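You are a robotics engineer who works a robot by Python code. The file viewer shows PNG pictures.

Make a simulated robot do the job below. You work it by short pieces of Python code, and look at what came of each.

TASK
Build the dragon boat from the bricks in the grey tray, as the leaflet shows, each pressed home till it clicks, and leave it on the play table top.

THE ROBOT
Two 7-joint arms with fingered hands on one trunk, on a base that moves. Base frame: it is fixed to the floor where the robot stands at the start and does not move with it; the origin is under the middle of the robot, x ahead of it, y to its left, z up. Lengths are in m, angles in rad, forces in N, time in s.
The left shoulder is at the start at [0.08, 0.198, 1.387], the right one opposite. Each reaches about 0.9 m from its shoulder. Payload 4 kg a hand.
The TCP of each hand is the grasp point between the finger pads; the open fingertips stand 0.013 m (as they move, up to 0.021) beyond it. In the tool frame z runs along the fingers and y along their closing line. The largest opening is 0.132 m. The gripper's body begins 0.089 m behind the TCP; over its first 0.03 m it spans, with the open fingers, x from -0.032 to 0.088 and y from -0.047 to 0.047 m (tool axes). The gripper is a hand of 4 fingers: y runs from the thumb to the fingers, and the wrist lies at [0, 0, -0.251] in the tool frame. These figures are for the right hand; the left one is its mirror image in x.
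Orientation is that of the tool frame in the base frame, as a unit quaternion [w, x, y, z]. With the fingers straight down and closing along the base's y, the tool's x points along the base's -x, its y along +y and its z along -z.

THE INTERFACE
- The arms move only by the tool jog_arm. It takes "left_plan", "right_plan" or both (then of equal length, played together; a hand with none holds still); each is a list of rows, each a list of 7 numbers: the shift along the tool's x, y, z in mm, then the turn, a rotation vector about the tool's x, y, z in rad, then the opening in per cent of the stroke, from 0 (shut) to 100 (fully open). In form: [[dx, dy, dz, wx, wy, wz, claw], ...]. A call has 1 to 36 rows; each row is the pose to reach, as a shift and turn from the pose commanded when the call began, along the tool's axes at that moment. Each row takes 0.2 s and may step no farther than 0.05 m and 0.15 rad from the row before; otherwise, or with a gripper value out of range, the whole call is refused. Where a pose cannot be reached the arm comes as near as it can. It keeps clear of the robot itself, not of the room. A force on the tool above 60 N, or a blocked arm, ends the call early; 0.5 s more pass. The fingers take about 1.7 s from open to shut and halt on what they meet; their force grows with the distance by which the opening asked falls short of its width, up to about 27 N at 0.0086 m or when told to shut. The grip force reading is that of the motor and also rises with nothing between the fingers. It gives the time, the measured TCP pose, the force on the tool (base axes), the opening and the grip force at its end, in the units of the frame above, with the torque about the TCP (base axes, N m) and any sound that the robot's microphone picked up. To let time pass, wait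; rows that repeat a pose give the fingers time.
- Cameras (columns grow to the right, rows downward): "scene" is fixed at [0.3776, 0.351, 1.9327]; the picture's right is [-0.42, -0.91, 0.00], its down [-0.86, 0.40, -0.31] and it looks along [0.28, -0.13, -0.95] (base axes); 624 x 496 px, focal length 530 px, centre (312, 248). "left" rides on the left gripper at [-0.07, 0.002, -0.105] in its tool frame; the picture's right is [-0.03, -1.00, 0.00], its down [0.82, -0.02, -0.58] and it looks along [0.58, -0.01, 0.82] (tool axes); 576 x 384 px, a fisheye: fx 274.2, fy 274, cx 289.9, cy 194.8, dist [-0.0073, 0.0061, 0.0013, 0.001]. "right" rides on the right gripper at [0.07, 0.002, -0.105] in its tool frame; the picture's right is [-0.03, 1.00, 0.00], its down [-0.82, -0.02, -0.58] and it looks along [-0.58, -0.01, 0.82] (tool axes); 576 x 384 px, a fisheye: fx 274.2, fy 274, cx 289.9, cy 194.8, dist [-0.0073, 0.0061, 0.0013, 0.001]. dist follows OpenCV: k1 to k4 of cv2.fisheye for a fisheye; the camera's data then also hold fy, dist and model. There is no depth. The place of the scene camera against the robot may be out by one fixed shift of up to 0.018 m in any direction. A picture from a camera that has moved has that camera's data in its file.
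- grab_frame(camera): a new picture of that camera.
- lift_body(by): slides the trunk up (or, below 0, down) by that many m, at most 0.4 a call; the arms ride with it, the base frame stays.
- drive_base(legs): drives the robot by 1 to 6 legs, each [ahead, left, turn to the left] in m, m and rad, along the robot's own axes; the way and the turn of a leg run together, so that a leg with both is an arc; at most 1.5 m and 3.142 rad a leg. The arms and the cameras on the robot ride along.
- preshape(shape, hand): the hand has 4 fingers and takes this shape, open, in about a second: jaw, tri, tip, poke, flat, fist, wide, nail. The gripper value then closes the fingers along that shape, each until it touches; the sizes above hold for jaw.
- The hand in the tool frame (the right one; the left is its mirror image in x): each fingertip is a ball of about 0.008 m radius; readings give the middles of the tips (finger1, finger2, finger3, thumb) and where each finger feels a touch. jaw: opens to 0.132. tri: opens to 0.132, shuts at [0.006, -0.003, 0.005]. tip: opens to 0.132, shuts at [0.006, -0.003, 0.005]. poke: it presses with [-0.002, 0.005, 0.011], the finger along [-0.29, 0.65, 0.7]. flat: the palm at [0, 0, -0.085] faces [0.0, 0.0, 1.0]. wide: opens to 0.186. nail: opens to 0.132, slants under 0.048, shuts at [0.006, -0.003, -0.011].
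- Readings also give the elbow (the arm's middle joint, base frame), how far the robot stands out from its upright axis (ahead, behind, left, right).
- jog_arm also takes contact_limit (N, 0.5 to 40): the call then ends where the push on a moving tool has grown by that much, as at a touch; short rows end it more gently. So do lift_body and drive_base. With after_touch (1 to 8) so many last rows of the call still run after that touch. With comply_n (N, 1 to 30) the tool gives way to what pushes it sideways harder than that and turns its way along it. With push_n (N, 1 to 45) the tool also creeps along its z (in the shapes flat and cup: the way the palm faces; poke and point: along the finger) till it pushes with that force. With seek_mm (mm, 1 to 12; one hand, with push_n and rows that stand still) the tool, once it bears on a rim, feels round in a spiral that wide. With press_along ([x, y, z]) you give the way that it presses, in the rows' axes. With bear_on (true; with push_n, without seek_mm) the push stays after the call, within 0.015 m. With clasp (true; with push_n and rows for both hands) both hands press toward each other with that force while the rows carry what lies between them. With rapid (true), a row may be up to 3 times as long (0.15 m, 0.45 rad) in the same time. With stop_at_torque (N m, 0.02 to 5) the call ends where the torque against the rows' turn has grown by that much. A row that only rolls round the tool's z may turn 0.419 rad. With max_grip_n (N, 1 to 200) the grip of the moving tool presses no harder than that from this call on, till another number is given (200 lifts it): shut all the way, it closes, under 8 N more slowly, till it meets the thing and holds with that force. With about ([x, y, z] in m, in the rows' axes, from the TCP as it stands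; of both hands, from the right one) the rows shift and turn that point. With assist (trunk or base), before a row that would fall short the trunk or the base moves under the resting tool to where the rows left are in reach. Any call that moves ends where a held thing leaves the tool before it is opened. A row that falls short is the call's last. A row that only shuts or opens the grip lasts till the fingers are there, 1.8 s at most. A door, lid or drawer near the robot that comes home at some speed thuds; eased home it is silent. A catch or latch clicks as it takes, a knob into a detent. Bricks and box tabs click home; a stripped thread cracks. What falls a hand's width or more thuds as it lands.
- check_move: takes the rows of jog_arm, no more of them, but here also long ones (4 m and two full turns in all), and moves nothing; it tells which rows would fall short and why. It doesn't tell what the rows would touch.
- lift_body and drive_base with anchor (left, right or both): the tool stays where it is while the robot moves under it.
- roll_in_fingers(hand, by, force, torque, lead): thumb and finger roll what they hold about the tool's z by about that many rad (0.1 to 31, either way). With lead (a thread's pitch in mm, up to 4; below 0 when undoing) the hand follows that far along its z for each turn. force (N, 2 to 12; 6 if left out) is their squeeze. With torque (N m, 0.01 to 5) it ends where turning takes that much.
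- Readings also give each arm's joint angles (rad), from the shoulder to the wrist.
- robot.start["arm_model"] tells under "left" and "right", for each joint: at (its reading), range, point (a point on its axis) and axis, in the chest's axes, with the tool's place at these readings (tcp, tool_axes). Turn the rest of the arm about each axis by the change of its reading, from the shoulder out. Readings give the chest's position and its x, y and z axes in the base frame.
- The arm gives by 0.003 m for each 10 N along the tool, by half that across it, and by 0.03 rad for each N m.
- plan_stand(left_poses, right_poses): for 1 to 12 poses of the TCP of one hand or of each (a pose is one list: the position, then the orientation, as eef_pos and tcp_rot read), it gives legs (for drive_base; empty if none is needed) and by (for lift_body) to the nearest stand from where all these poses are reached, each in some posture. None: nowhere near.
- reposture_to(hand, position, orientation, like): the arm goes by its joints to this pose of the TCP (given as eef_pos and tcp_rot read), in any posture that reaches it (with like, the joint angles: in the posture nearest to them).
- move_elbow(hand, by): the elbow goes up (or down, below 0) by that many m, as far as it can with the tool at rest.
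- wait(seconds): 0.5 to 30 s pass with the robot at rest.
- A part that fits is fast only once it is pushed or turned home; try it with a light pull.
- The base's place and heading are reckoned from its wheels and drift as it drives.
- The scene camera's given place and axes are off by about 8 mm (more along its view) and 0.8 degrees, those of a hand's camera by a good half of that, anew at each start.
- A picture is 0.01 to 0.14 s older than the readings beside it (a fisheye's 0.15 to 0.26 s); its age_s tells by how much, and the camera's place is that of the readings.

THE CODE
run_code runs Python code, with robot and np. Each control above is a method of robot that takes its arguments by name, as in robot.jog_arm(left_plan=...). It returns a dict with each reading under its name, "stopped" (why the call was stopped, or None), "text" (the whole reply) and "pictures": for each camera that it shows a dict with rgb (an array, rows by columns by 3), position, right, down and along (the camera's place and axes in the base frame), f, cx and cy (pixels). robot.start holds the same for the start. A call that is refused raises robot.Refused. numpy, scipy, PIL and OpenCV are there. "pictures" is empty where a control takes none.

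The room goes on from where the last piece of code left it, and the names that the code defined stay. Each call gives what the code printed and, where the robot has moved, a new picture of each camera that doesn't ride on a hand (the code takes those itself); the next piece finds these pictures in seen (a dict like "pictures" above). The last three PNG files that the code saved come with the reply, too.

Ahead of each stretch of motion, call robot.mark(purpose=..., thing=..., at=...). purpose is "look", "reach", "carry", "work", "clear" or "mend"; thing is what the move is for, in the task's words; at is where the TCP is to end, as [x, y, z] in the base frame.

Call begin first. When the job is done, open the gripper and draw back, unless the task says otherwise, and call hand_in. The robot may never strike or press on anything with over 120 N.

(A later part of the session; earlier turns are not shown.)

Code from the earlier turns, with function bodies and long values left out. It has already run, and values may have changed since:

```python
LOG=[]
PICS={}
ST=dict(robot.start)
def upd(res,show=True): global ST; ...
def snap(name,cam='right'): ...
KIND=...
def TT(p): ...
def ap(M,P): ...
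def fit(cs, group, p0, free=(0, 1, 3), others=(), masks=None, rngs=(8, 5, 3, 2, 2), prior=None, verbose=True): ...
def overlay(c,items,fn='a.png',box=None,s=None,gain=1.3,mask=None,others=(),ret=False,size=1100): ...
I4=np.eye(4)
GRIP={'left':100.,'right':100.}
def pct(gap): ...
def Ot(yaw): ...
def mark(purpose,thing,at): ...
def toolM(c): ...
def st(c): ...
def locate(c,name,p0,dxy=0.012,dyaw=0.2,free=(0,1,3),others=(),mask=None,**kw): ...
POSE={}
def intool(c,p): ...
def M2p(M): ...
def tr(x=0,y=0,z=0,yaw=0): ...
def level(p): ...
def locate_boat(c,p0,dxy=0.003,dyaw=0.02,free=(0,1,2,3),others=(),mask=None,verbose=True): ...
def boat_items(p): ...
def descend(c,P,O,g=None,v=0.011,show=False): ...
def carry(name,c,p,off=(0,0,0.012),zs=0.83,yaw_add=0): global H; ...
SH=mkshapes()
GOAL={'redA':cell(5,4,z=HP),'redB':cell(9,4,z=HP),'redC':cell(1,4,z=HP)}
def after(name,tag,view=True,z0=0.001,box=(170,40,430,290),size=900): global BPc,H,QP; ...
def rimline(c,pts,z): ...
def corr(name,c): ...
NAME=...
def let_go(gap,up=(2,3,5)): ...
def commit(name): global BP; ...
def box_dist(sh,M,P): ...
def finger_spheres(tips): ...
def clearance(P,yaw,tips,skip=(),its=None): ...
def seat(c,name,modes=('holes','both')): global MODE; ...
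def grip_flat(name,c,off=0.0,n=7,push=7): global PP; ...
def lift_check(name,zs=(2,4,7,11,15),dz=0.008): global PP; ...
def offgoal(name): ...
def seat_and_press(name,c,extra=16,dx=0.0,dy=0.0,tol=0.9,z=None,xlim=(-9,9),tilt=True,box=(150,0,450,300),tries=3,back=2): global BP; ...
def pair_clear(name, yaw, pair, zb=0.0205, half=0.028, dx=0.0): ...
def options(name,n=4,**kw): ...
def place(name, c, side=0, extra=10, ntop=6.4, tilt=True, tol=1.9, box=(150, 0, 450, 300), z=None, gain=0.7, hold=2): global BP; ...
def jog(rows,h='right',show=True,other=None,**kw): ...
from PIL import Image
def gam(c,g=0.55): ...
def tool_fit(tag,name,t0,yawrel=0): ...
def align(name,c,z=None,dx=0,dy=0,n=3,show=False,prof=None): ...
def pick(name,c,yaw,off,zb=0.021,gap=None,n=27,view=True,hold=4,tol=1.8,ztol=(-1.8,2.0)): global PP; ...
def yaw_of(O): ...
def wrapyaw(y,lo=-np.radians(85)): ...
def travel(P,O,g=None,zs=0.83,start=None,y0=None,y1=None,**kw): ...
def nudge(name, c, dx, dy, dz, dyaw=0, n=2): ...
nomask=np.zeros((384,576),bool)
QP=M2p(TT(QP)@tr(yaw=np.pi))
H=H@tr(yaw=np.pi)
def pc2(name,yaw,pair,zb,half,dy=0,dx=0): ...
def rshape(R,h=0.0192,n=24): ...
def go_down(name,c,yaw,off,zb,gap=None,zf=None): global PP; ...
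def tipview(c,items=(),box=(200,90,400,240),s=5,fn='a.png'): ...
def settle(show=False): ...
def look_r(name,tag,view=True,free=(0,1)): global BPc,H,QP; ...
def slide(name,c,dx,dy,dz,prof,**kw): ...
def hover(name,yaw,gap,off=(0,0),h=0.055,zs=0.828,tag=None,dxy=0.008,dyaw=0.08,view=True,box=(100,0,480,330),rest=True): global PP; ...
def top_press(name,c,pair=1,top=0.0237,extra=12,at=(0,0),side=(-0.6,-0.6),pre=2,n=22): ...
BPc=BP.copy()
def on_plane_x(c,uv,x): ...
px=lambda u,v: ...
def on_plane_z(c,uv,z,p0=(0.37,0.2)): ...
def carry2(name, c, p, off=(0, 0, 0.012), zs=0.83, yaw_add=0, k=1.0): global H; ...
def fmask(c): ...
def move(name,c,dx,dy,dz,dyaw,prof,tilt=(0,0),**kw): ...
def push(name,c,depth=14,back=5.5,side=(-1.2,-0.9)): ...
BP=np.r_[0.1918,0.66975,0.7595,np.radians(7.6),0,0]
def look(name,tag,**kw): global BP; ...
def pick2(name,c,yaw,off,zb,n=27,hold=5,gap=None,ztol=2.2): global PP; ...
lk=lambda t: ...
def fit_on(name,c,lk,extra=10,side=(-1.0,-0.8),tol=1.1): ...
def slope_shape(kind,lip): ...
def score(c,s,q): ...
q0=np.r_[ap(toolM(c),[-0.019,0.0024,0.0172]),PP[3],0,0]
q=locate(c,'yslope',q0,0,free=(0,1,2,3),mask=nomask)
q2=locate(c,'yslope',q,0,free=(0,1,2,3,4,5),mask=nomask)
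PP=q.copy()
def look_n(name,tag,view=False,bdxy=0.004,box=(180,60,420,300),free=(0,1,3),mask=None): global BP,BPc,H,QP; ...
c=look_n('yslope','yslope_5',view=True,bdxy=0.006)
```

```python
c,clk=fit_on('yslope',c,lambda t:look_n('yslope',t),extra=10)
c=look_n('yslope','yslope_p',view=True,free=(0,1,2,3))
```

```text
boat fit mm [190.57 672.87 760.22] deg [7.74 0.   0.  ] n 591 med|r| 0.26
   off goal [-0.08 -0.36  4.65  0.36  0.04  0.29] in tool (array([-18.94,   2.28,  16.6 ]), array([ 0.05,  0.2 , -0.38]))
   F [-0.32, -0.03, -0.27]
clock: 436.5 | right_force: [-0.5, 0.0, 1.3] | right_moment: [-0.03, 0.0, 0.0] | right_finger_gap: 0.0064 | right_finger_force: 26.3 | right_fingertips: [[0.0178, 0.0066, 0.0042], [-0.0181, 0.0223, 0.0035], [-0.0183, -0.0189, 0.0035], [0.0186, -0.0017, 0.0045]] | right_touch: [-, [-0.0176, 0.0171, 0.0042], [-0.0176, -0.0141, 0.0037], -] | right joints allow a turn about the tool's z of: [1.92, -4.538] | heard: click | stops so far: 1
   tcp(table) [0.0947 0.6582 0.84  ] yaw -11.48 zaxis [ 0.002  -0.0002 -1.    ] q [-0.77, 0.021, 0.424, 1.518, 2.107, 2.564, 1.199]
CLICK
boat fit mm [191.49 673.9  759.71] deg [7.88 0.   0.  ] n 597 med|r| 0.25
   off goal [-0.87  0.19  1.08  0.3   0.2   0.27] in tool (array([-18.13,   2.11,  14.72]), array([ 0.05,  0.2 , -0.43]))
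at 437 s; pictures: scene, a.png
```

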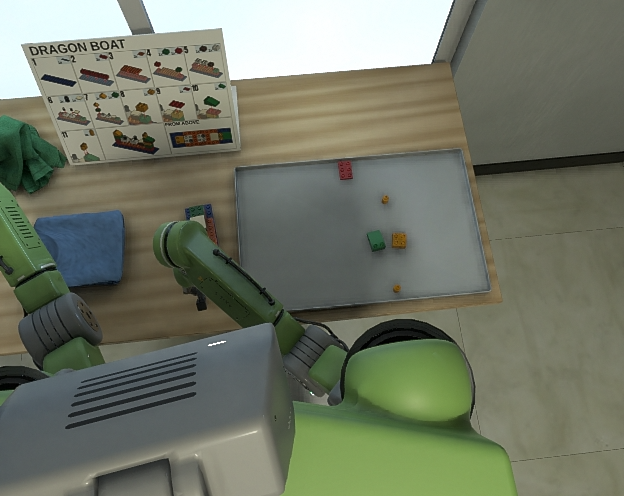

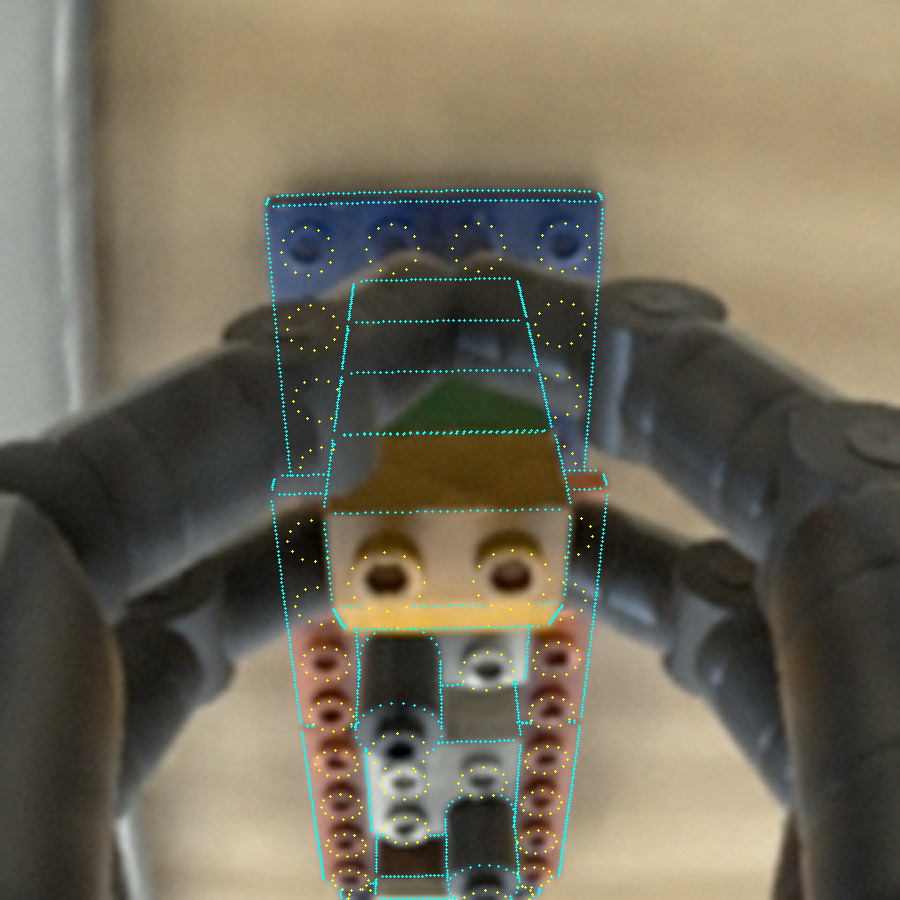

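```python
LAST='yslope'; commit('yslope')
let_go(0.043,up=(0.5,1.5,3))
POSE['gslope']=locate(PICS['whiteA_0'],'gslope',POSE['gslope'],0.005,0.03,free=(0,1,2,3)); POSE['gslope'][2]=0.7635
options('gold',zb=0.020)
def wrapyaw(y,lo=-np.radians(125)): return (y-lo)%(2*np.pi)+lo
c=hover('gold',POSE['gold'][3],0.043,off=(0.018,0),zs=0.88,h=0.05)
```

```text
gslope fit mm [177.32 272.52 759.65] deg [9.31 0.   0.  ] n 101 med|r| 0.1
gold -99 near [('gslope', 29.3)] far [('gslope', -8.2)]
gold -9 near [('gslope', 0.7)] far [('gslope', 0.7)]
gold 81 near [('gslope', -8.2)] far [('gslope', 29.3)]
gold 171 near [('gslope', 0.7)] far [('gslope', 0.7)]
gold fit mm [168.23 219.51 763.49] deg [-98.4   0.    0. ] n 141 med|r| 0.34
gold fit mm [168.1  218.82 761.55] deg [-98.37   0.     0.  ] n 141 med|r| 0.13
(array([20.21,  1.48, 51.32]), array([-0.08,  0.06, -0.13])) gap 0.0424 q [0.473, 0.068, 0.227, 1.625, 2.171, 2.482, 1.873]
at 444 s; pictures: scene, a.png
```

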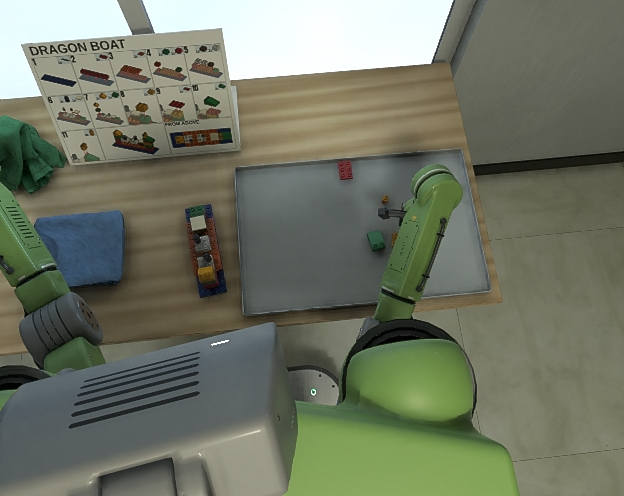

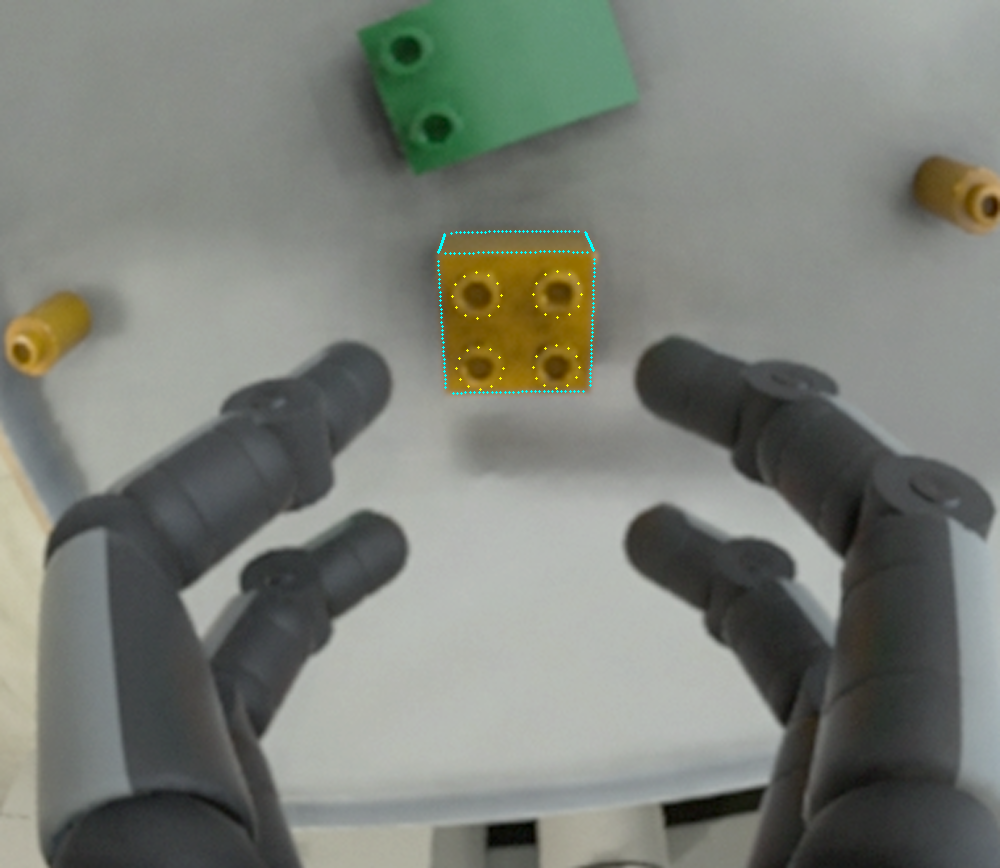

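```python
for nm in('coneA','coneB'):
    q=locate(c,nm,np.r_[POSE[nm][:2],PP[2],0,0,0],0.005,0,free=(0,1))
c=pick2('gold',c,PP[3],(0.018,0),0.020)
```

```text
coneA fit mm [275.12 237.96 761.55] deg [0. 0. 0.] n 59 med|r| 0.15
coneB fit mm [ 52.75 239.57 761.55] deg [0. 0. 0.] n 60 med|r| 0.2
gold fit mm [168.75 219.54 762.16] deg [-98.27   0.     0.  ] n 139 med|r| 0.26
open [18.14 -0.16 19.16] [ 0.18  0.02 -0.29] [-0.2, 0.0, -0.2]
clock: 447.6 | right_force: [-0.5, -0.1, 0.0] | right_mean force: [-0.29, -0.08, 0.15] | right_moment: [0.02, 0.01, 0.04] | right_finger_gap: 0.0182 | right_finger_force: 27.4 | right_fingertips: [[0.0176, 0.022, 0.0034], [-0.0184, 0.0049, 0.0037], [-0.0182, -0.0041, 0.0037], [0.0185, -0.019, 0.0042]] | right_touch: [[0.0181, 0.0178, 0.0038], -, -, [0.0189, -0.0138, 0.0039]] | stops so far: 1
   tcp(table) [0.1674 0.1991 0.7826] yaw -117.74 zaxis [ 0.0038 -0.0024 -1.    ] q [0.469, 0.089, 0.145, 1.595, 2.3, 2.304, 2.005]
gold fit mm [171.08 219.17 763.7 ] deg [-98.36   0.     0.  ] n 114 med|r| 0.3
held (array([18.13,  2.22, 17.63]), array([ 0.17,  0.02, -0.2 ]))
at 448 s; pictures: scene, a.png
```

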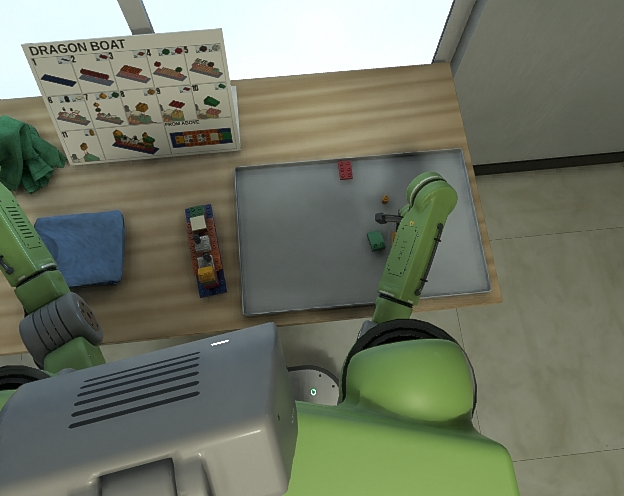

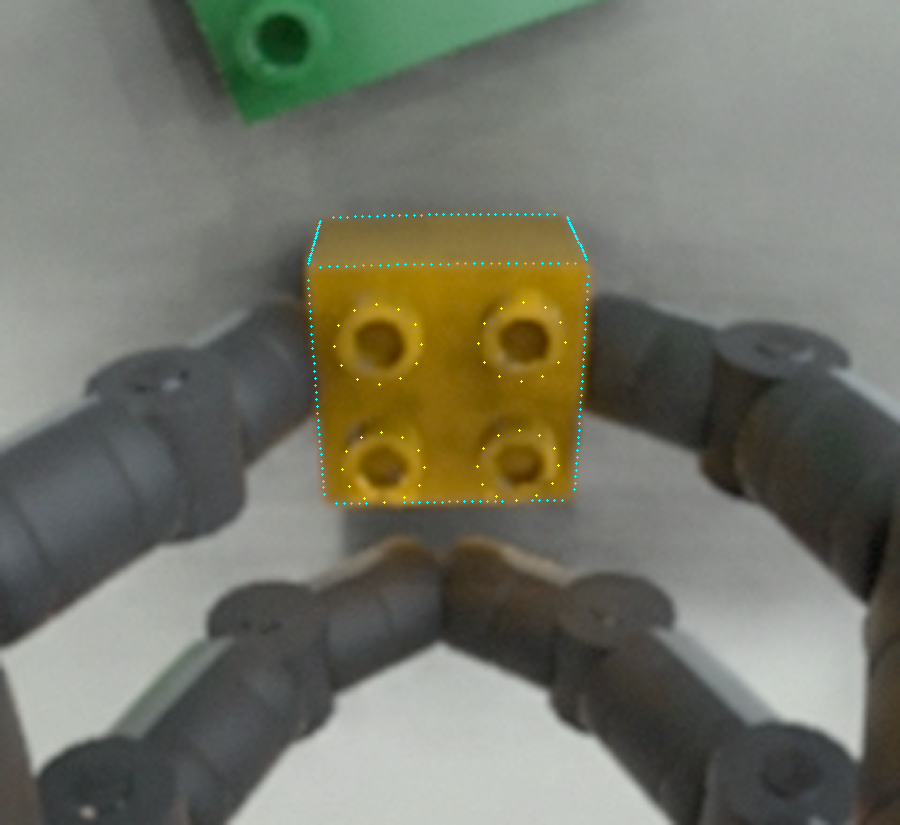

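```python
mark('carry',NAME['gold'],(TT(BP)@GOAL['gold'])[:3,3]+[0.018,0,0.018])
carry('gold',c,PP,off=(0.005,0,0.018),zs=0.848); settle()
c=look('gold','gold_5',box=(150,0,450,300),bdxy=0.006)
```

```text
target yaw 7.7
clock: 451.9 | right_force: [0.7, 0.2, 0.1] | right_moment: [-0.03, 0.0, -0.01] | right_finger_gap: 0.0182 | right_finger_force: 27.0 | right_fingertips: [[0.0176, 0.022, 0.0034], [-0.0184, 0.0049, 0.0037], [-0.0182, -0.0041, 0.0037], [0.0185, -0.019, 0.0042]] | right_touch: [[0.0185, 0.0178, 0.0037], -, -, [0.019, -0.0142, 0.0036]] | right joints allow a turn about the tool's z of: [1.571, -4.363] | stops so far: 1
   tcp(table) [0.2938 0.6867 0.8389] yaw -11.36 zaxis [-0.0018  0.0022 -1.    ] q [-0.557, 0.813, 0.007, 0.813, 2.482, 2.002, 1.354]
gold fit mm [276.34 685.1  823.32] deg [ 7.53 -1.41  0.37] n 112 med|r| 0.15
boat fit mm [194.62 670.22 761.09] deg [8.12 0.   0.  ] n 367 med|r| 0.24
   off goal [ 3.9   3.18 17.42 -0.59 -1.35  0.57] in tool (array([18.25,  1.87, 17.31]), array([1.49, 0.46, 0.29]))
at 452 s; pictures: scene, a.png
```

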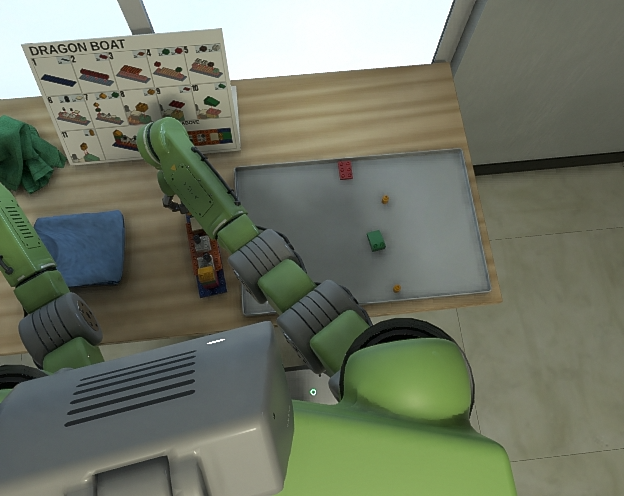

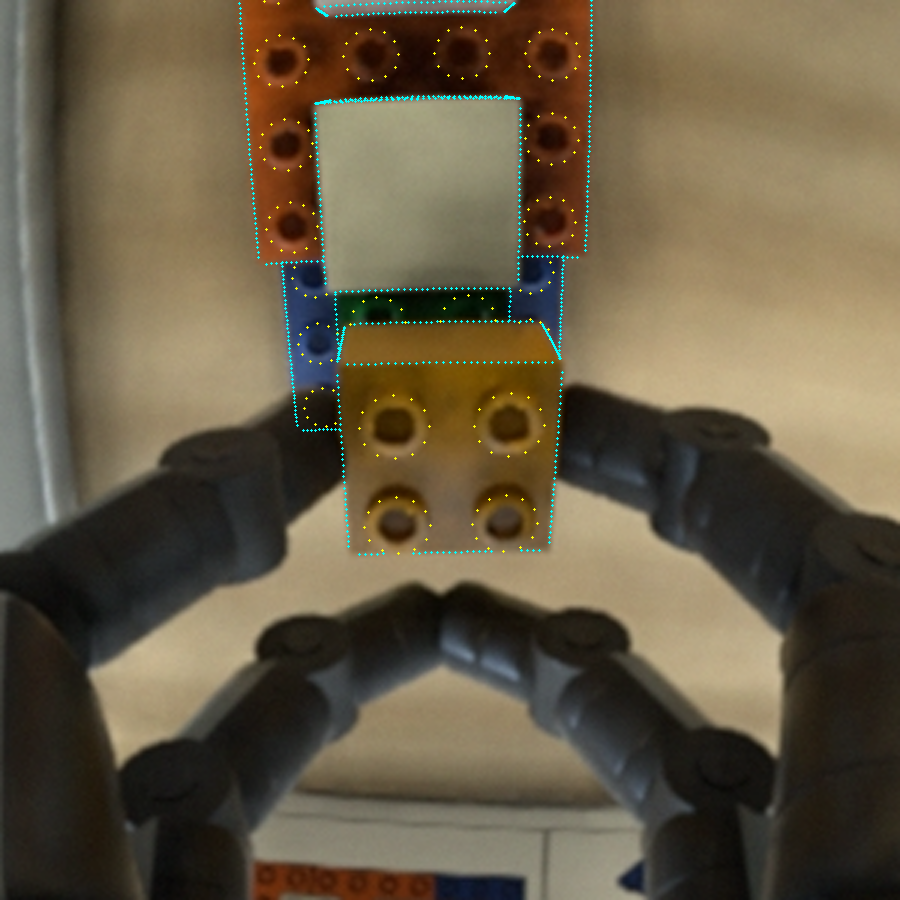

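```python
lk=lambda t:look('gold',t,dxy=0.0015,dyaw=0.02,view=False)
o=offgoal('gold'); move('gold',c,(1.8-o[0])*0.8,-0.85*o[1],5.6-o[2],-o[3],[(0.3,0.2),(0.6,0.55),(0.9,0.85),(1,1)],tilt=(-0.5*o[4],-0.5*o[5])); settle(); c=lk('gold_6'); print(ST['right_mean force'])
c,clk=fit_on('gold',c,lk,extra=10)
if clk is not None: c=after('gold','gold_p',box=(180,20,420,260))
```

```text
gold fit mm [275.14 682.95 809.46] deg [ 8.11 -0.65 -0.45] n 105 med|r| 0.13
boat fit mm [193.45 671.53 759.31] deg [8.16 0.   0.  ] n 328 med|r| 0.25
   off goal [ 3.39 -0.29  5.35 -0.06 -0.71 -0.36] in tool (array([18.18,  1.97, 17.16]), array([ 1.29, -0.01,  0.21]))
[-0.17, -0.36, -0.48]
gold fit mm [271.41 682.94 809.94] deg [ 8.18 -0.8  -0.07] n 94 med|r| 0.12
boat fit mm [193.11 670.84 759.59] deg [8.07 0.   0.  ] n 364 med|r| 0.22
   off goal [ 0.12  0.99  5.55  0.11 -0.81  0.04] in tool (array([18.41,  1.96, 16.96]), array([1.24, 0.37, 0.09]))
   F [-0.15, -0.26, -0.6]
gold fit mm [270.36 681.04 808.69] deg [ 8.15 -1.01  0.17] n 89 med|r| 0.16
boat fit mm [192.08 669.96 760.8 ] deg [8.11 0.   0.  ] n 348 med|r| 0.23
   off goal [-0.04 -0.09  3.09  0.04 -0.97  0.31] in tool (array([18.6 ,  1.87, 16.83]), array([1.5 , 0.66, 0.13]))
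   F [-0.57, -0.1, -0.1]
clock: 457.6 | right_force: [-0.5, 1.0, 2.9] | right_moment: [0.06, 0.07, -0.05] | right_finger_gap: 0.0185 | right_finger_force: 26.7 | right_fingertips: [[0.0176, 0.022, 0.0034], [-0.0184, 0.0049, 0.0037], [-0.0182, -0.0041, 0.0037], [0.0186, -0.0184, 0.0035]] | right_touch: [[0.0181, 0.0185, 0.0038], -, -, [0.0181, -0.014, 0.004]] | right joints allow a turn about the tool's z of: [1.571, -4.363] | heard: click | stops so far: 1
   tcp(table) [0.2913 0.6815 0.8215] yaw -10.9 zaxis [ 0.0029  0.0098 -0.9999] q [-0.55, 0.794, -0.01, 0.815, 2.522, 1.936, 1.375]
CLICK
boat fit mm [193.71 671.23 759.07] deg [8.31 0.   0.  ] n 319 med|r| 0.23
   off goal [ 0.01  0.12 -0.54  0.23 -0.21  0.24] in tool (array([18.13,  2.43, 16.52]), array([ 0.81,  0.5 , -0.27])) score 55
at 458 s; pictures: scene, a.png
```

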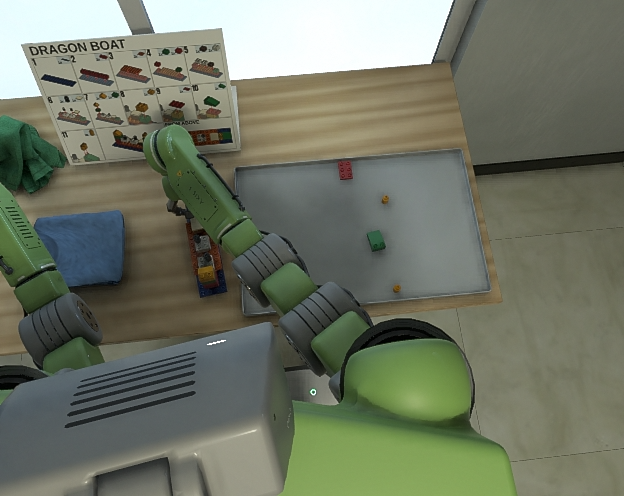

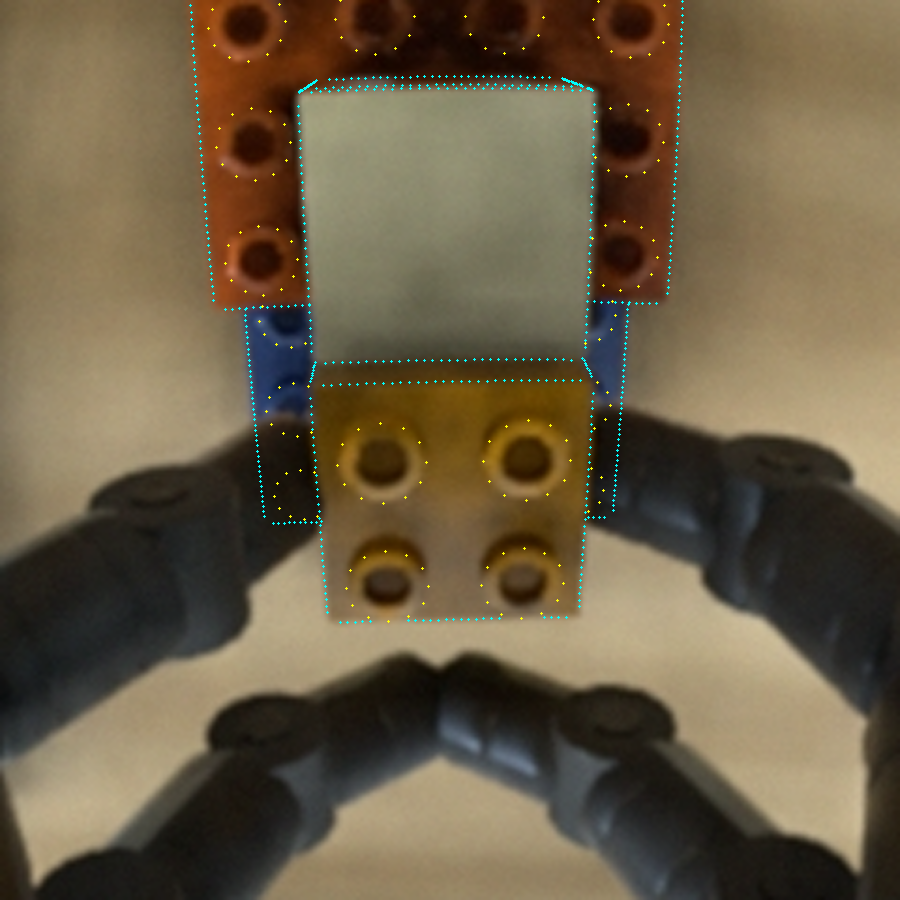

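```python
LAST='gold'; commit('gold')
im=Image.fromarray(np.clip(gam(PICS['gold_5'],0.75)['rgb']*1.3,0,255).astype(np.uint8)).crop((150,250,560,384)).rotate(180); im.resize((im.width*3,im.height*3),Image.BICUBIC).save('a.png')
for k in('l1','l2'):
    pass
ims=[Image.fromarray(np.clip(gam(PICS[k],0.8)['rgb']*1.2,0,255).astype(np.uint8)).resize((1152,768),Image.BICUBIC) for k in('l1','l2')]
ims[0].save('b.png'); ims[1].save('c.png')
```

```text
at 458 s; pictures: a.png, b.png, c.png
```

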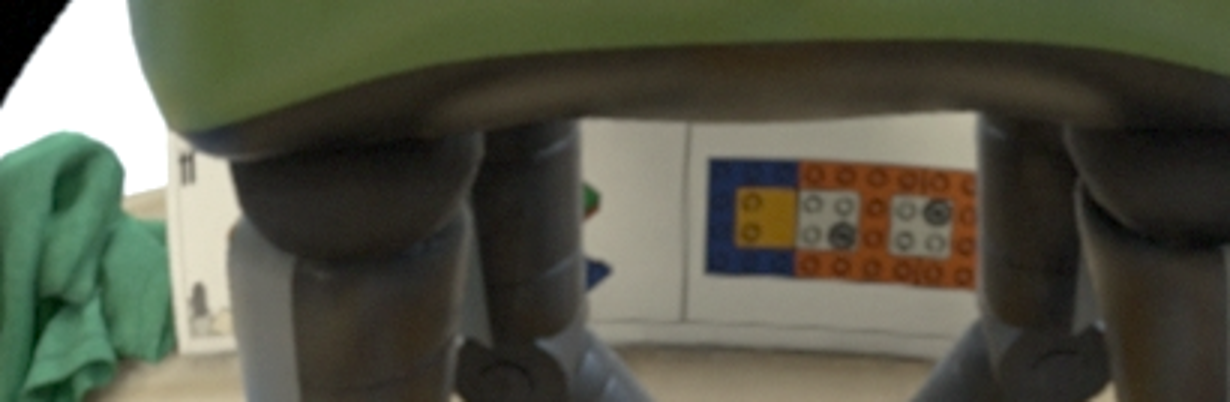

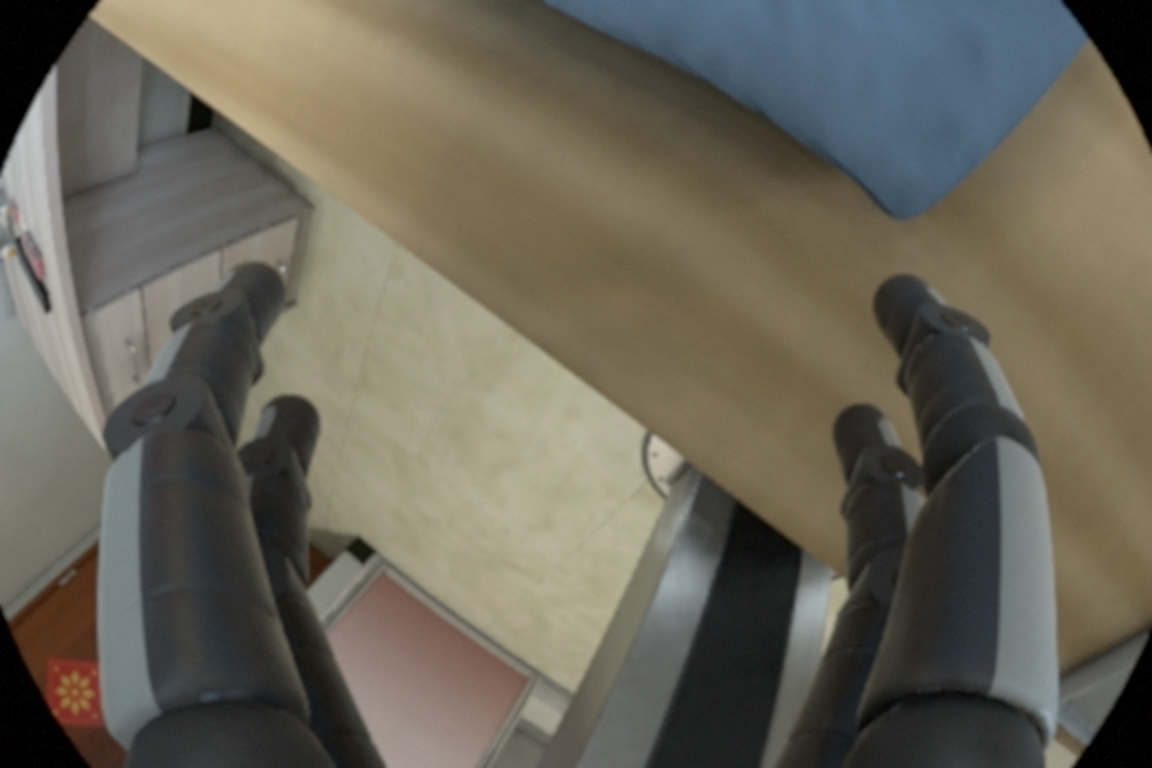

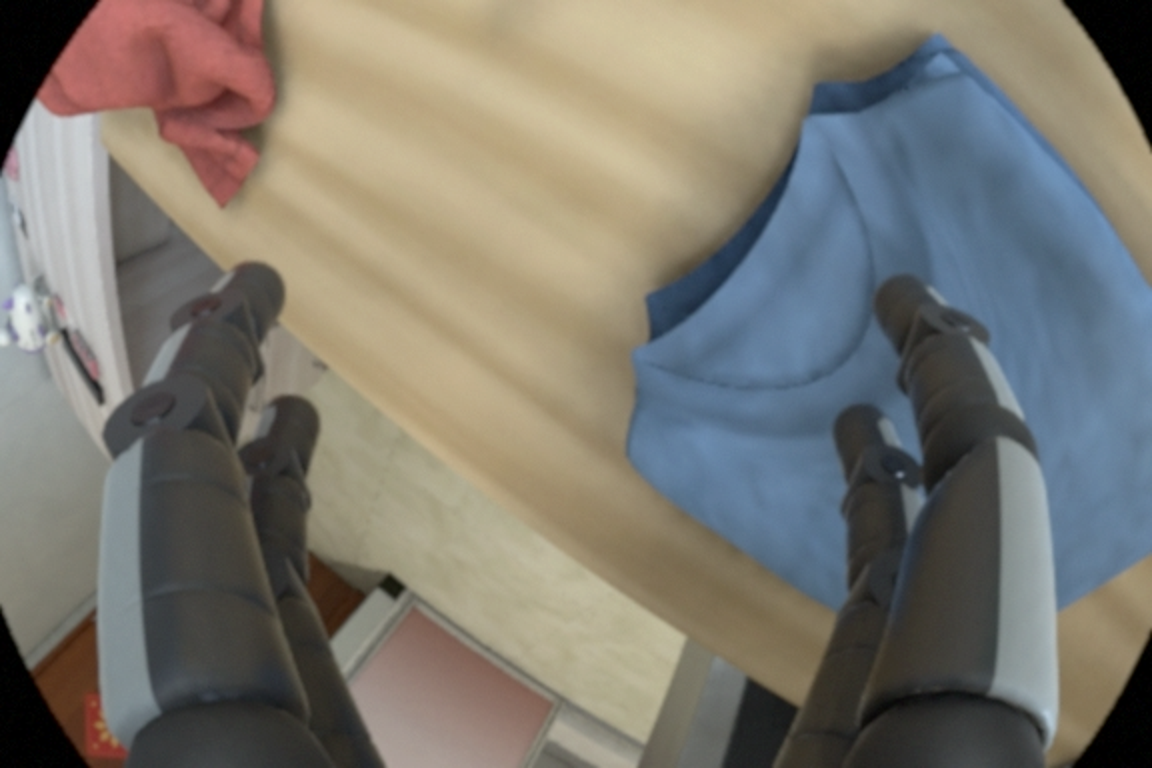

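```python
g=pct(0.043); mark('clear',NAME['gold'],st(c)[0]+[0,0,0.045])
jog([[0,0,-z,0,0,0,gg] for z,gg in[(1,0),(1.5,g),(2.5,g),(12,g),(32,60),(45,80)]],show=False)
res=robot.preshape(shape='nail',hand='right'); LOG.append(res['text']); upd(res,False); GRIP['right']=100
c=hover('red23',POSE['red23'][3],0.039,off=(-0.026,0),zs=0.85,h=0.034,box=(150,60,450,330))
```

```text
red23 fit mm [365.45 320.22 763.49] deg [1.02 0.   0.  ] n 163 med|r| 0.16
red23 fit mm [365.6  320.21 763.28] deg [1.01 0.   0.  ] n 163 med|r| 0.15
(array([-24.28,  -2.93,  33.08]), array([ 0.22, -0.08, -1.23])) gap 0.039 q [0.11, 0.569, 0.112, 0.96, 2.477, 2.014, 0.822]
at 466 s; pictures: scene, a.png
```

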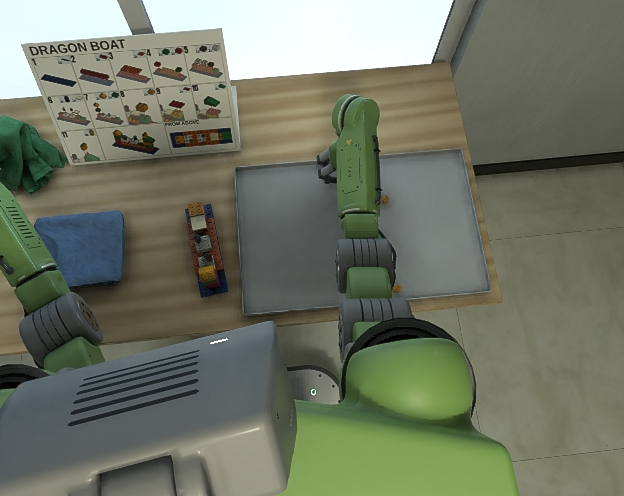

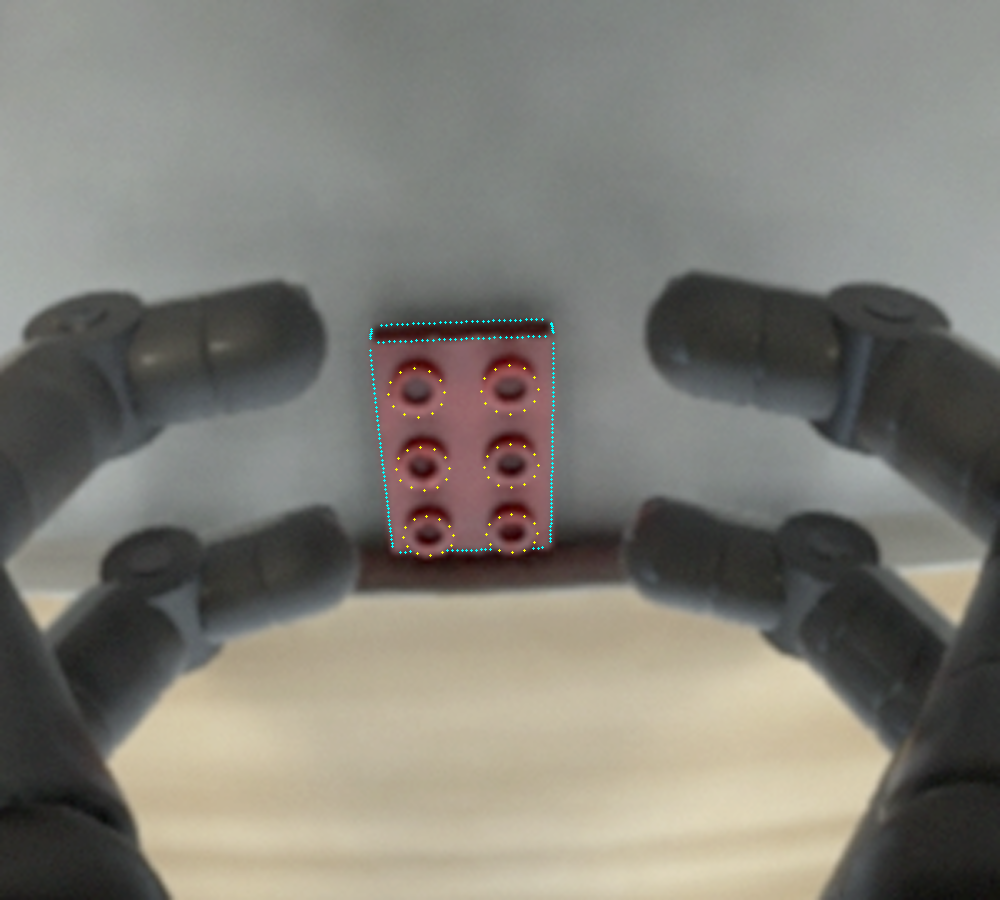

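```python
descend(c,ap(TT(PP),[-0.0255,0,0.002]),Ot(PP[3])); settle()
c=snap('red23_1'); PP=locate(c,'red23',PP,0.004,0.02,free=(0,1,2,3)); t,r=intool(c,PP); print(t,r,ST['right_mean force'])
g=GRIP['right']
if abs(t[0]+25.5)<4 and abs(t[1])<4:
    jog([[(t[0]+25.5)*0.7,(t[1]-0.5)*0.7,max(0,t[2]+2.5),0,0,0,g]]*4,push_n=3)
    jog([[0,0,0,0,0,0,0]]*4,push_n=3,max_grip_n=14); settle(True)
    c=snap('red23_2'); PP=locate(c,'red23',PP,0.004,0.06,free=(0,1,2,3)); t,r=intool(c,PP); print(t,r)
tipview(c,[(SH['23'],TT(PP))],box=(200,110,400,290),s=5)
```

```text
red23 fit mm [365.32 321.9  763.41] deg [0.9 0.  0. ] n 159 med|r| 0.15
[-25.86   1.29   1.84] [0.13 0.14 0.25] [-0.23, 0.1, 0.06]
clock: 468.4 | right_force: [-1.9, 0.4, 5.1] | right_mean force: [-0.8, 0.18, 4.08] | right_moment: [0.05, 0.03, 0.03] | right_finger_gap: 0.0384 | right_finger_force: 0.0 | right_fingertips: [[0.0184, 0.0267, -0.0109], [-0.0183, 0.0271, -0.0116], [-0.0177, -0.0269, -0.0109], [0.0176, -0.0276, -0.0107]] | right_touch: [[0.0193, 0.0228, -0.0028], [-0.0155, 0.0227, -0.0028], [-0.0154, -0.0226, -0.0028], [0.0179, -0.027, -0.0033]] | right joints allow a turn about the tool's z of: [2.094, -3.84] | stops so far: 1
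   tcp(table) [0.3402 0.3192 0.7612] yaw -18.06 zaxis [ 0.0062  0.001  -1.    ] q [0.117, 0.614, 0.035, 0.876, 2.566, 1.838, 0.88]
clock: 469.7 | right_force: [-0.1, -1.1, 3.7] | right_mean force: [0.07, -0.15, 3.05] | right_moment: [-0.01, 0.01, -0.04] | right_finger_gap: 0.022 | right_finger_force: 0.0 | right_fingertips: [[0.0173, 0.0106, -0.0115], [-0.0184, 0.023, -0.0118], [-0.0181, -0.0232, -0.0106], [0.0183, -0.0157, -0.0112]] | right_touch: [-, [-0.0166, 0.0164, -0.0048], [-0.0173, -0.0169, -0.0056], [0.0184, -0.0156, -0.0025]] | right joints allow a turn about the tool's z of: [2.094, -3.84] | stops so far: 1
   tcp(table) [0.3401 0.3196 0.761 ] yaw -18.06 zaxis [ 0.0062  0.001  -1.    ] q [0.117, 0.611, 0.037, 0.88, 2.562, 1.84, 0.88]
clock: 470.2 | right_force: [0.8, -0.7, 3.9] | right_mean force: [0.12, -0.76, 3.18] | right_moment: [0.0, -0.05, 0.01] | right_finger_gap: 0.0157 | right_finger_force: 0.1 | right_fingertips: [[0.0179, 0.005, -0.011], [-0.0184, 0.023, -0.0118], [-0.0181, -0.0232, -0.0106], [0.0179, -0.0121, -0.0119]] | right_touch: [-, [-0.0167, 0.0173, -0.0049], [-0.0175, -0.017, -0.0054], [0.0187, -0.0114, -0.0033]] | stops so far: 1
   tcp(table) [0.3401 0.3196 0.761 ] yaw -18.06 zaxis [ 0.0062  0.001  -1.    ] q [0.117, 0.611, 0.037, 0.88, 2.562, 1.84, 0.88]
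red23 fit mm [365.14 321.83 764.05] deg [0.61 0.   0.  ] n 143 med|r| 0.17
[-25.18   0.84  -2.55] [0.08 0.23 0.5 ]
at 470 s; pictures: scene, a.png
```

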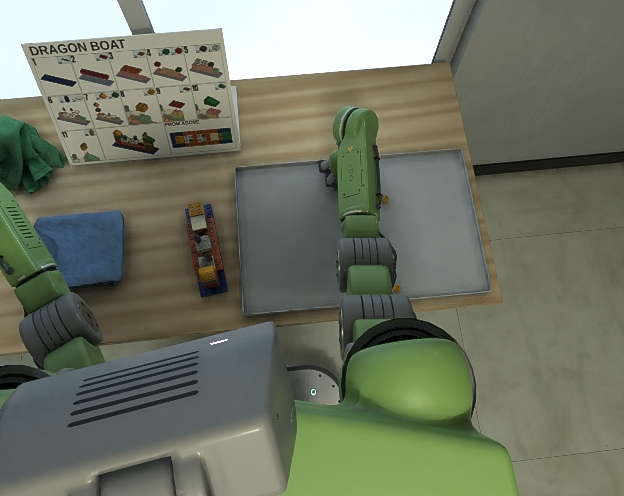

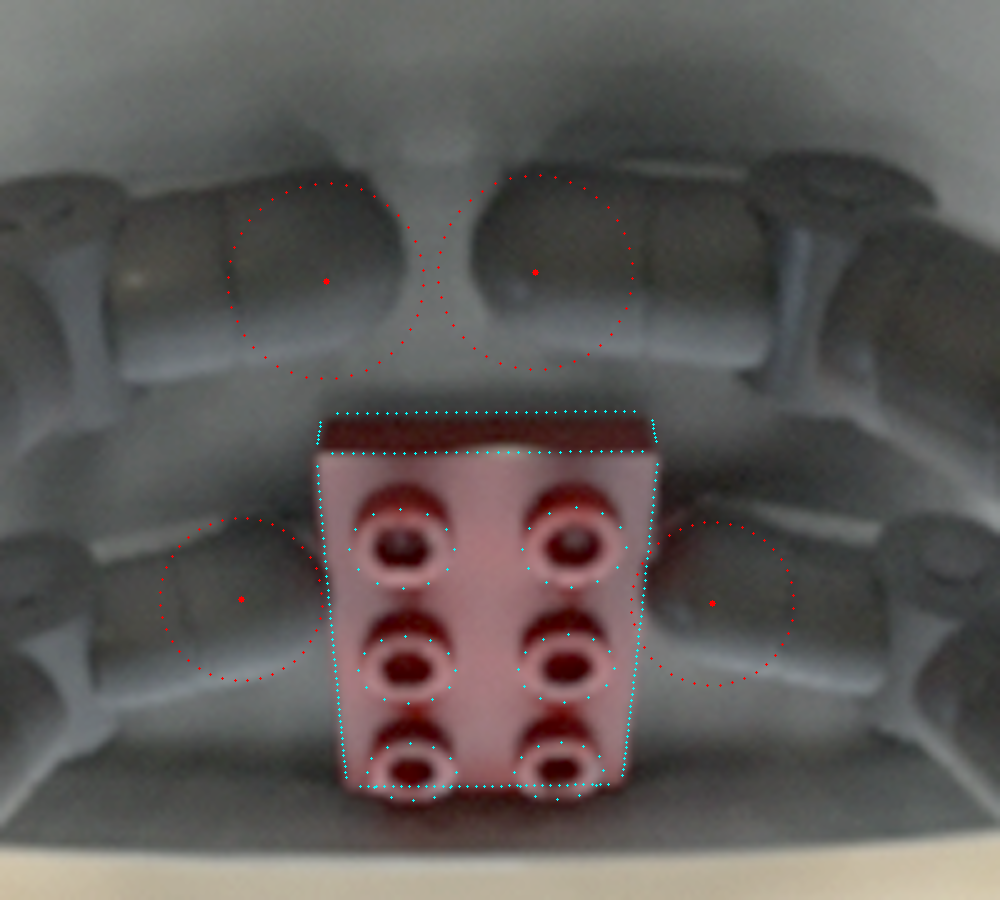

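```python
res=robot.wait(seconds=1.2); LOG.append(res['text']); upd(res,True)
if ST['right_finger_force']>11:
    mark('carry',NAME['red23'],(TT(BP)@GOAL['red23'])[:3,3]+[-0.025,0,-0.002])
    c=snap('red23_3'); PP=locate(c,'red23',PP,0.003,0.04,free=(0,1,2,3)); print(intool(c,PP)); Hh=np.linalg.inv(toolM(c))@TT(PP)
    jog([[0.1*z,0,-z,0,0,0,0] for z in (3,8,15)]); settle(True)
    c=snap('red23_4'); q=M2p(toolM(c)@Hh); q=locate(c,'red23',q,0.003,0.06,free=(0,1,2,3)); q=locate(c,'red23',q,0,free=(0,1,2,3,4,5)); print(intool(c,q)); PP=q
    tipview(c,[(SH['23'],TT(PP))],box=(200,110,400,290),s=5)
```

```text
clock: 471.4 | right_force: [1.1, -1.2, 4.9] | right_mean force: [0.11, -1.13, 3.65] | right_moment: [0.0, 0.06, 0.05] | right_finger_gap: 0.0095 | right_finger_force: 10.4 | right_fingertips: [[0.0178, 0.0059, -0.0097], [-0.0184, 0.023, -0.0118], [-0.0181, -0.0232, -0.0106], [0.0192, -0.0074, -0.0104]] | right_touch: [-, -, -, [0.0198, -0.0043, -0.006]] | stops so far: 1
   tcp(table) [0.34   0.3192 0.7615] yaw -17.95 zaxis [ 0.002  -0.0003 -1.    ] q [0.117, 0.613, 0.037, 0.876, 2.562, 1.841, 0.878]
at 471 s; pictures: scene
```

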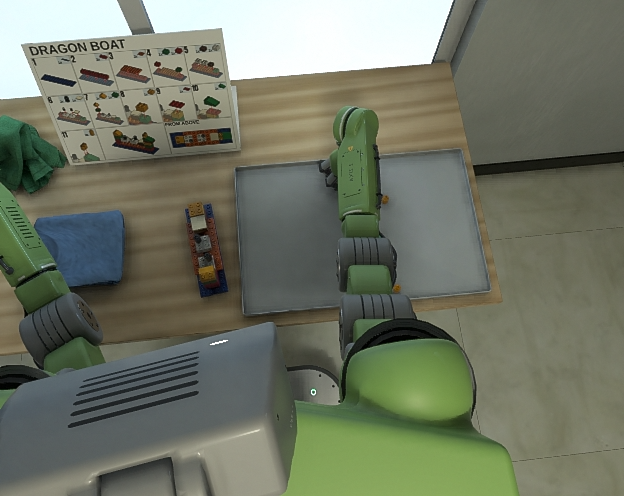

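```python
jog([[0,0,0,0,0,0,0]]*2,max_grip_n=15); settle(True)
c=snap('red23_3'); PP=locate(c,'red23',PP,0.003,0.04,free=(0,1,2,3)); print(intool(c,PP))
tipview(c,[(SH['23'],TT(PP))],box=(200,110,400,290),s=5)
```

```text
clock: 472.3 | right_force: [-0.1, 0.2, 2.3] | right_mean force: [0.24, -0.95, 2.84] | right_moment: [0.02, -0.01, -0.06] | right_finger_gap: 0.0094 | right_finger_force: 14.6 | right_fingertips: [[0.0179, 0.0038, -0.0109], [-0.0177, 0.0207, -0.0115], [-0.0179, -0.021, -0.0119], [0.0192, -0.0073, -0.0106]] | right_touch: [-, [-0.0162, 0.0157, -0.0065], [-0.0194, -0.0162, -0.0064], -] | right joints allow a turn about the tool's z of: [2.094, -3.84] | stops so far: 1 | stopped in row 2 (right hand): the held thing left the tool; the commanded pose is now the measured one
   tcp(table) [0.3393 0.3206 0.7611] yaw -17.95 zaxis [ 0.004  -0.0006 -1.    ] q [0.115, 0.609, 0.037, 0.88, 2.562, 1.843, 0.88]
STOPPED: stopped in row 2 (right hand): the held thing left the tool; the commanded pose is now the measured one
left_eef_pos: [0.9572, 0.8112, 0.9305]
clock: 472.9 | right_force: [0.2, 0.6, 1.8] | right_mean force: [-0.12, 0.74, 2.27] | right_moment: [0.04, -0.04, 0.02] | right_finger_gap: 0.0094 | right_finger_force: 15.1 | right_fingertips: [[0.0179, 0.0038, -0.0109], [-0.0177, 0.0207, -0.0115], [-0.0179, -0.021, -0.0119], [0.0192, -0.0073, -0.0106]] | right_touch: [-, [-0.0173, 0.0152, -0.0079], [-0.019, -0.015, -0.0067], -] | stops so far: 1
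   tcp(table) [0.3392 0.3205 0.7611] yaw -17.95 zaxis [ 0.004  -0.0006 -1.    ] q [0.117, 0.611, 0.037, 0.88, 2.564, 1.841, 0.878]
red23 fit mm [364.78 322.32 764.04] deg [1.13 0.   0.  ] n 135 med|r| 0.14
(array([-25.08,   1.03,  -2.64]), array([0.14, 0.18, 0.01]))
at 473 s; pictures: scene, a.png
```

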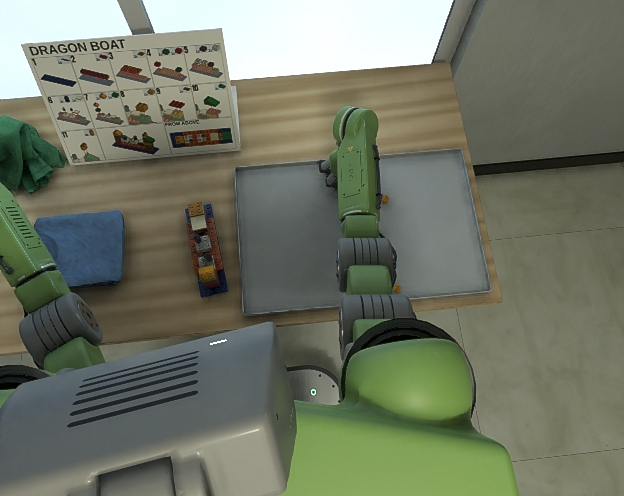

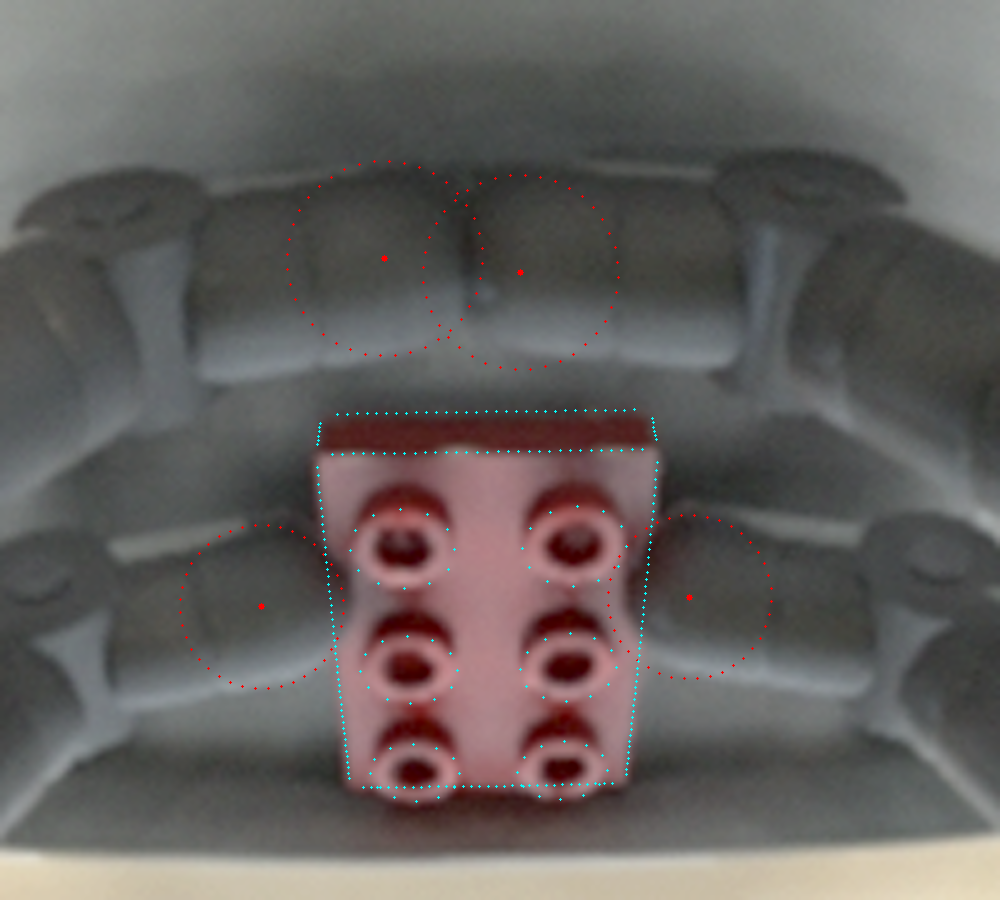

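```python
mark('carry',NAME['red23'],(TT(BP)@GOAL['red23'])[:3,3]+[-0.025,0,-0.002]); Hh=np.linalg.inv(toolM(c))@TT(PP)
jog([[0.15*z,0,-z,0,0,0,0] for z in (3,8,15)]); settle(True)
c=snap('red23_4'); q=M2p(toolM(c)@Hh@tr(z=-0.001)); q=locate(c,'red23',q,0.003,0.06,free=(0,1,2,3)); q=locate(c,'red23',q,0,free=(0,1,2,3,4,5)); print(intool(c,q)); PP=q
tipview(c,[(SH['23'],TT(PP))],box=(200,110,400,290),s=5)
```

```text
clock: 474.0 | right_force: [-0.4, -1.1, -1.3] | right_moment: [-0.02, 0.0, 0.02] | right_finger_gap: 0.0093 | right_finger_force: 15.3 | right_fingertips: [[0.0179, 0.0038, -0.0109], [-0.0177, 0.0207, -0.0115], [-0.0179, -0.021, -0.0119], [0.0192, -0.0073, -0.0106]] | right_touch: [-, [-0.0185, 0.0167, -0.0036], [-0.0187, -0.0158, -0.004], -] | right joints allow a turn about the tool's z of: [2.094, -3.84] | stops so far: 1
   tcp(table) [0.3366 0.321  0.7749] yaw -17.95 zaxis [ 0.004  -0.0006 -1.    ] q [0.117, 0.569, 0.079, 0.935, 2.522, 1.922, 0.838]
clock: 474.6 | right_force: [0.4, 0.3, 0.1] | right_mean force: [0.17, -0.1, -0.03] | right_moment: [0.0, -0.01, -0.02] | right_finger_gap: 0.0093 | right_finger_force: 15.0 | right_fingertips: [[0.0179, 0.0038, -0.0109], [-0.0177, 0.0207, -0.0115], [-0.0179, -0.021, -0.0119], [0.0192, -0.0073, -0.0106]] | right_touch: [-, [-0.0191, 0.0152, -0.0044], [-0.0189, -0.0163, -0.004], -] | stops so far: 1
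   tcp(table) [0.3367 0.321  0.7747] yaw -17.95 zaxis [ 0.0023  0.0017 -1.    ] q [0.117, 0.571, 0.079, 0.934, 2.524, 1.922, 0.84]
red23 fit mm [361.96 321.94 774.58] deg [ 1.69  0.04 -0.11] n 131 med|r| 0.12
red23 fit mm [361.69 321.94 774.81] deg [1.67 0.02 0.18] n 131 med|r| 0.14
(array([-24.95,   1.04,  -1.03]), array([ 0.16,  0.47, -0.41]))
at 475 s; pictures: scene, a.png
```

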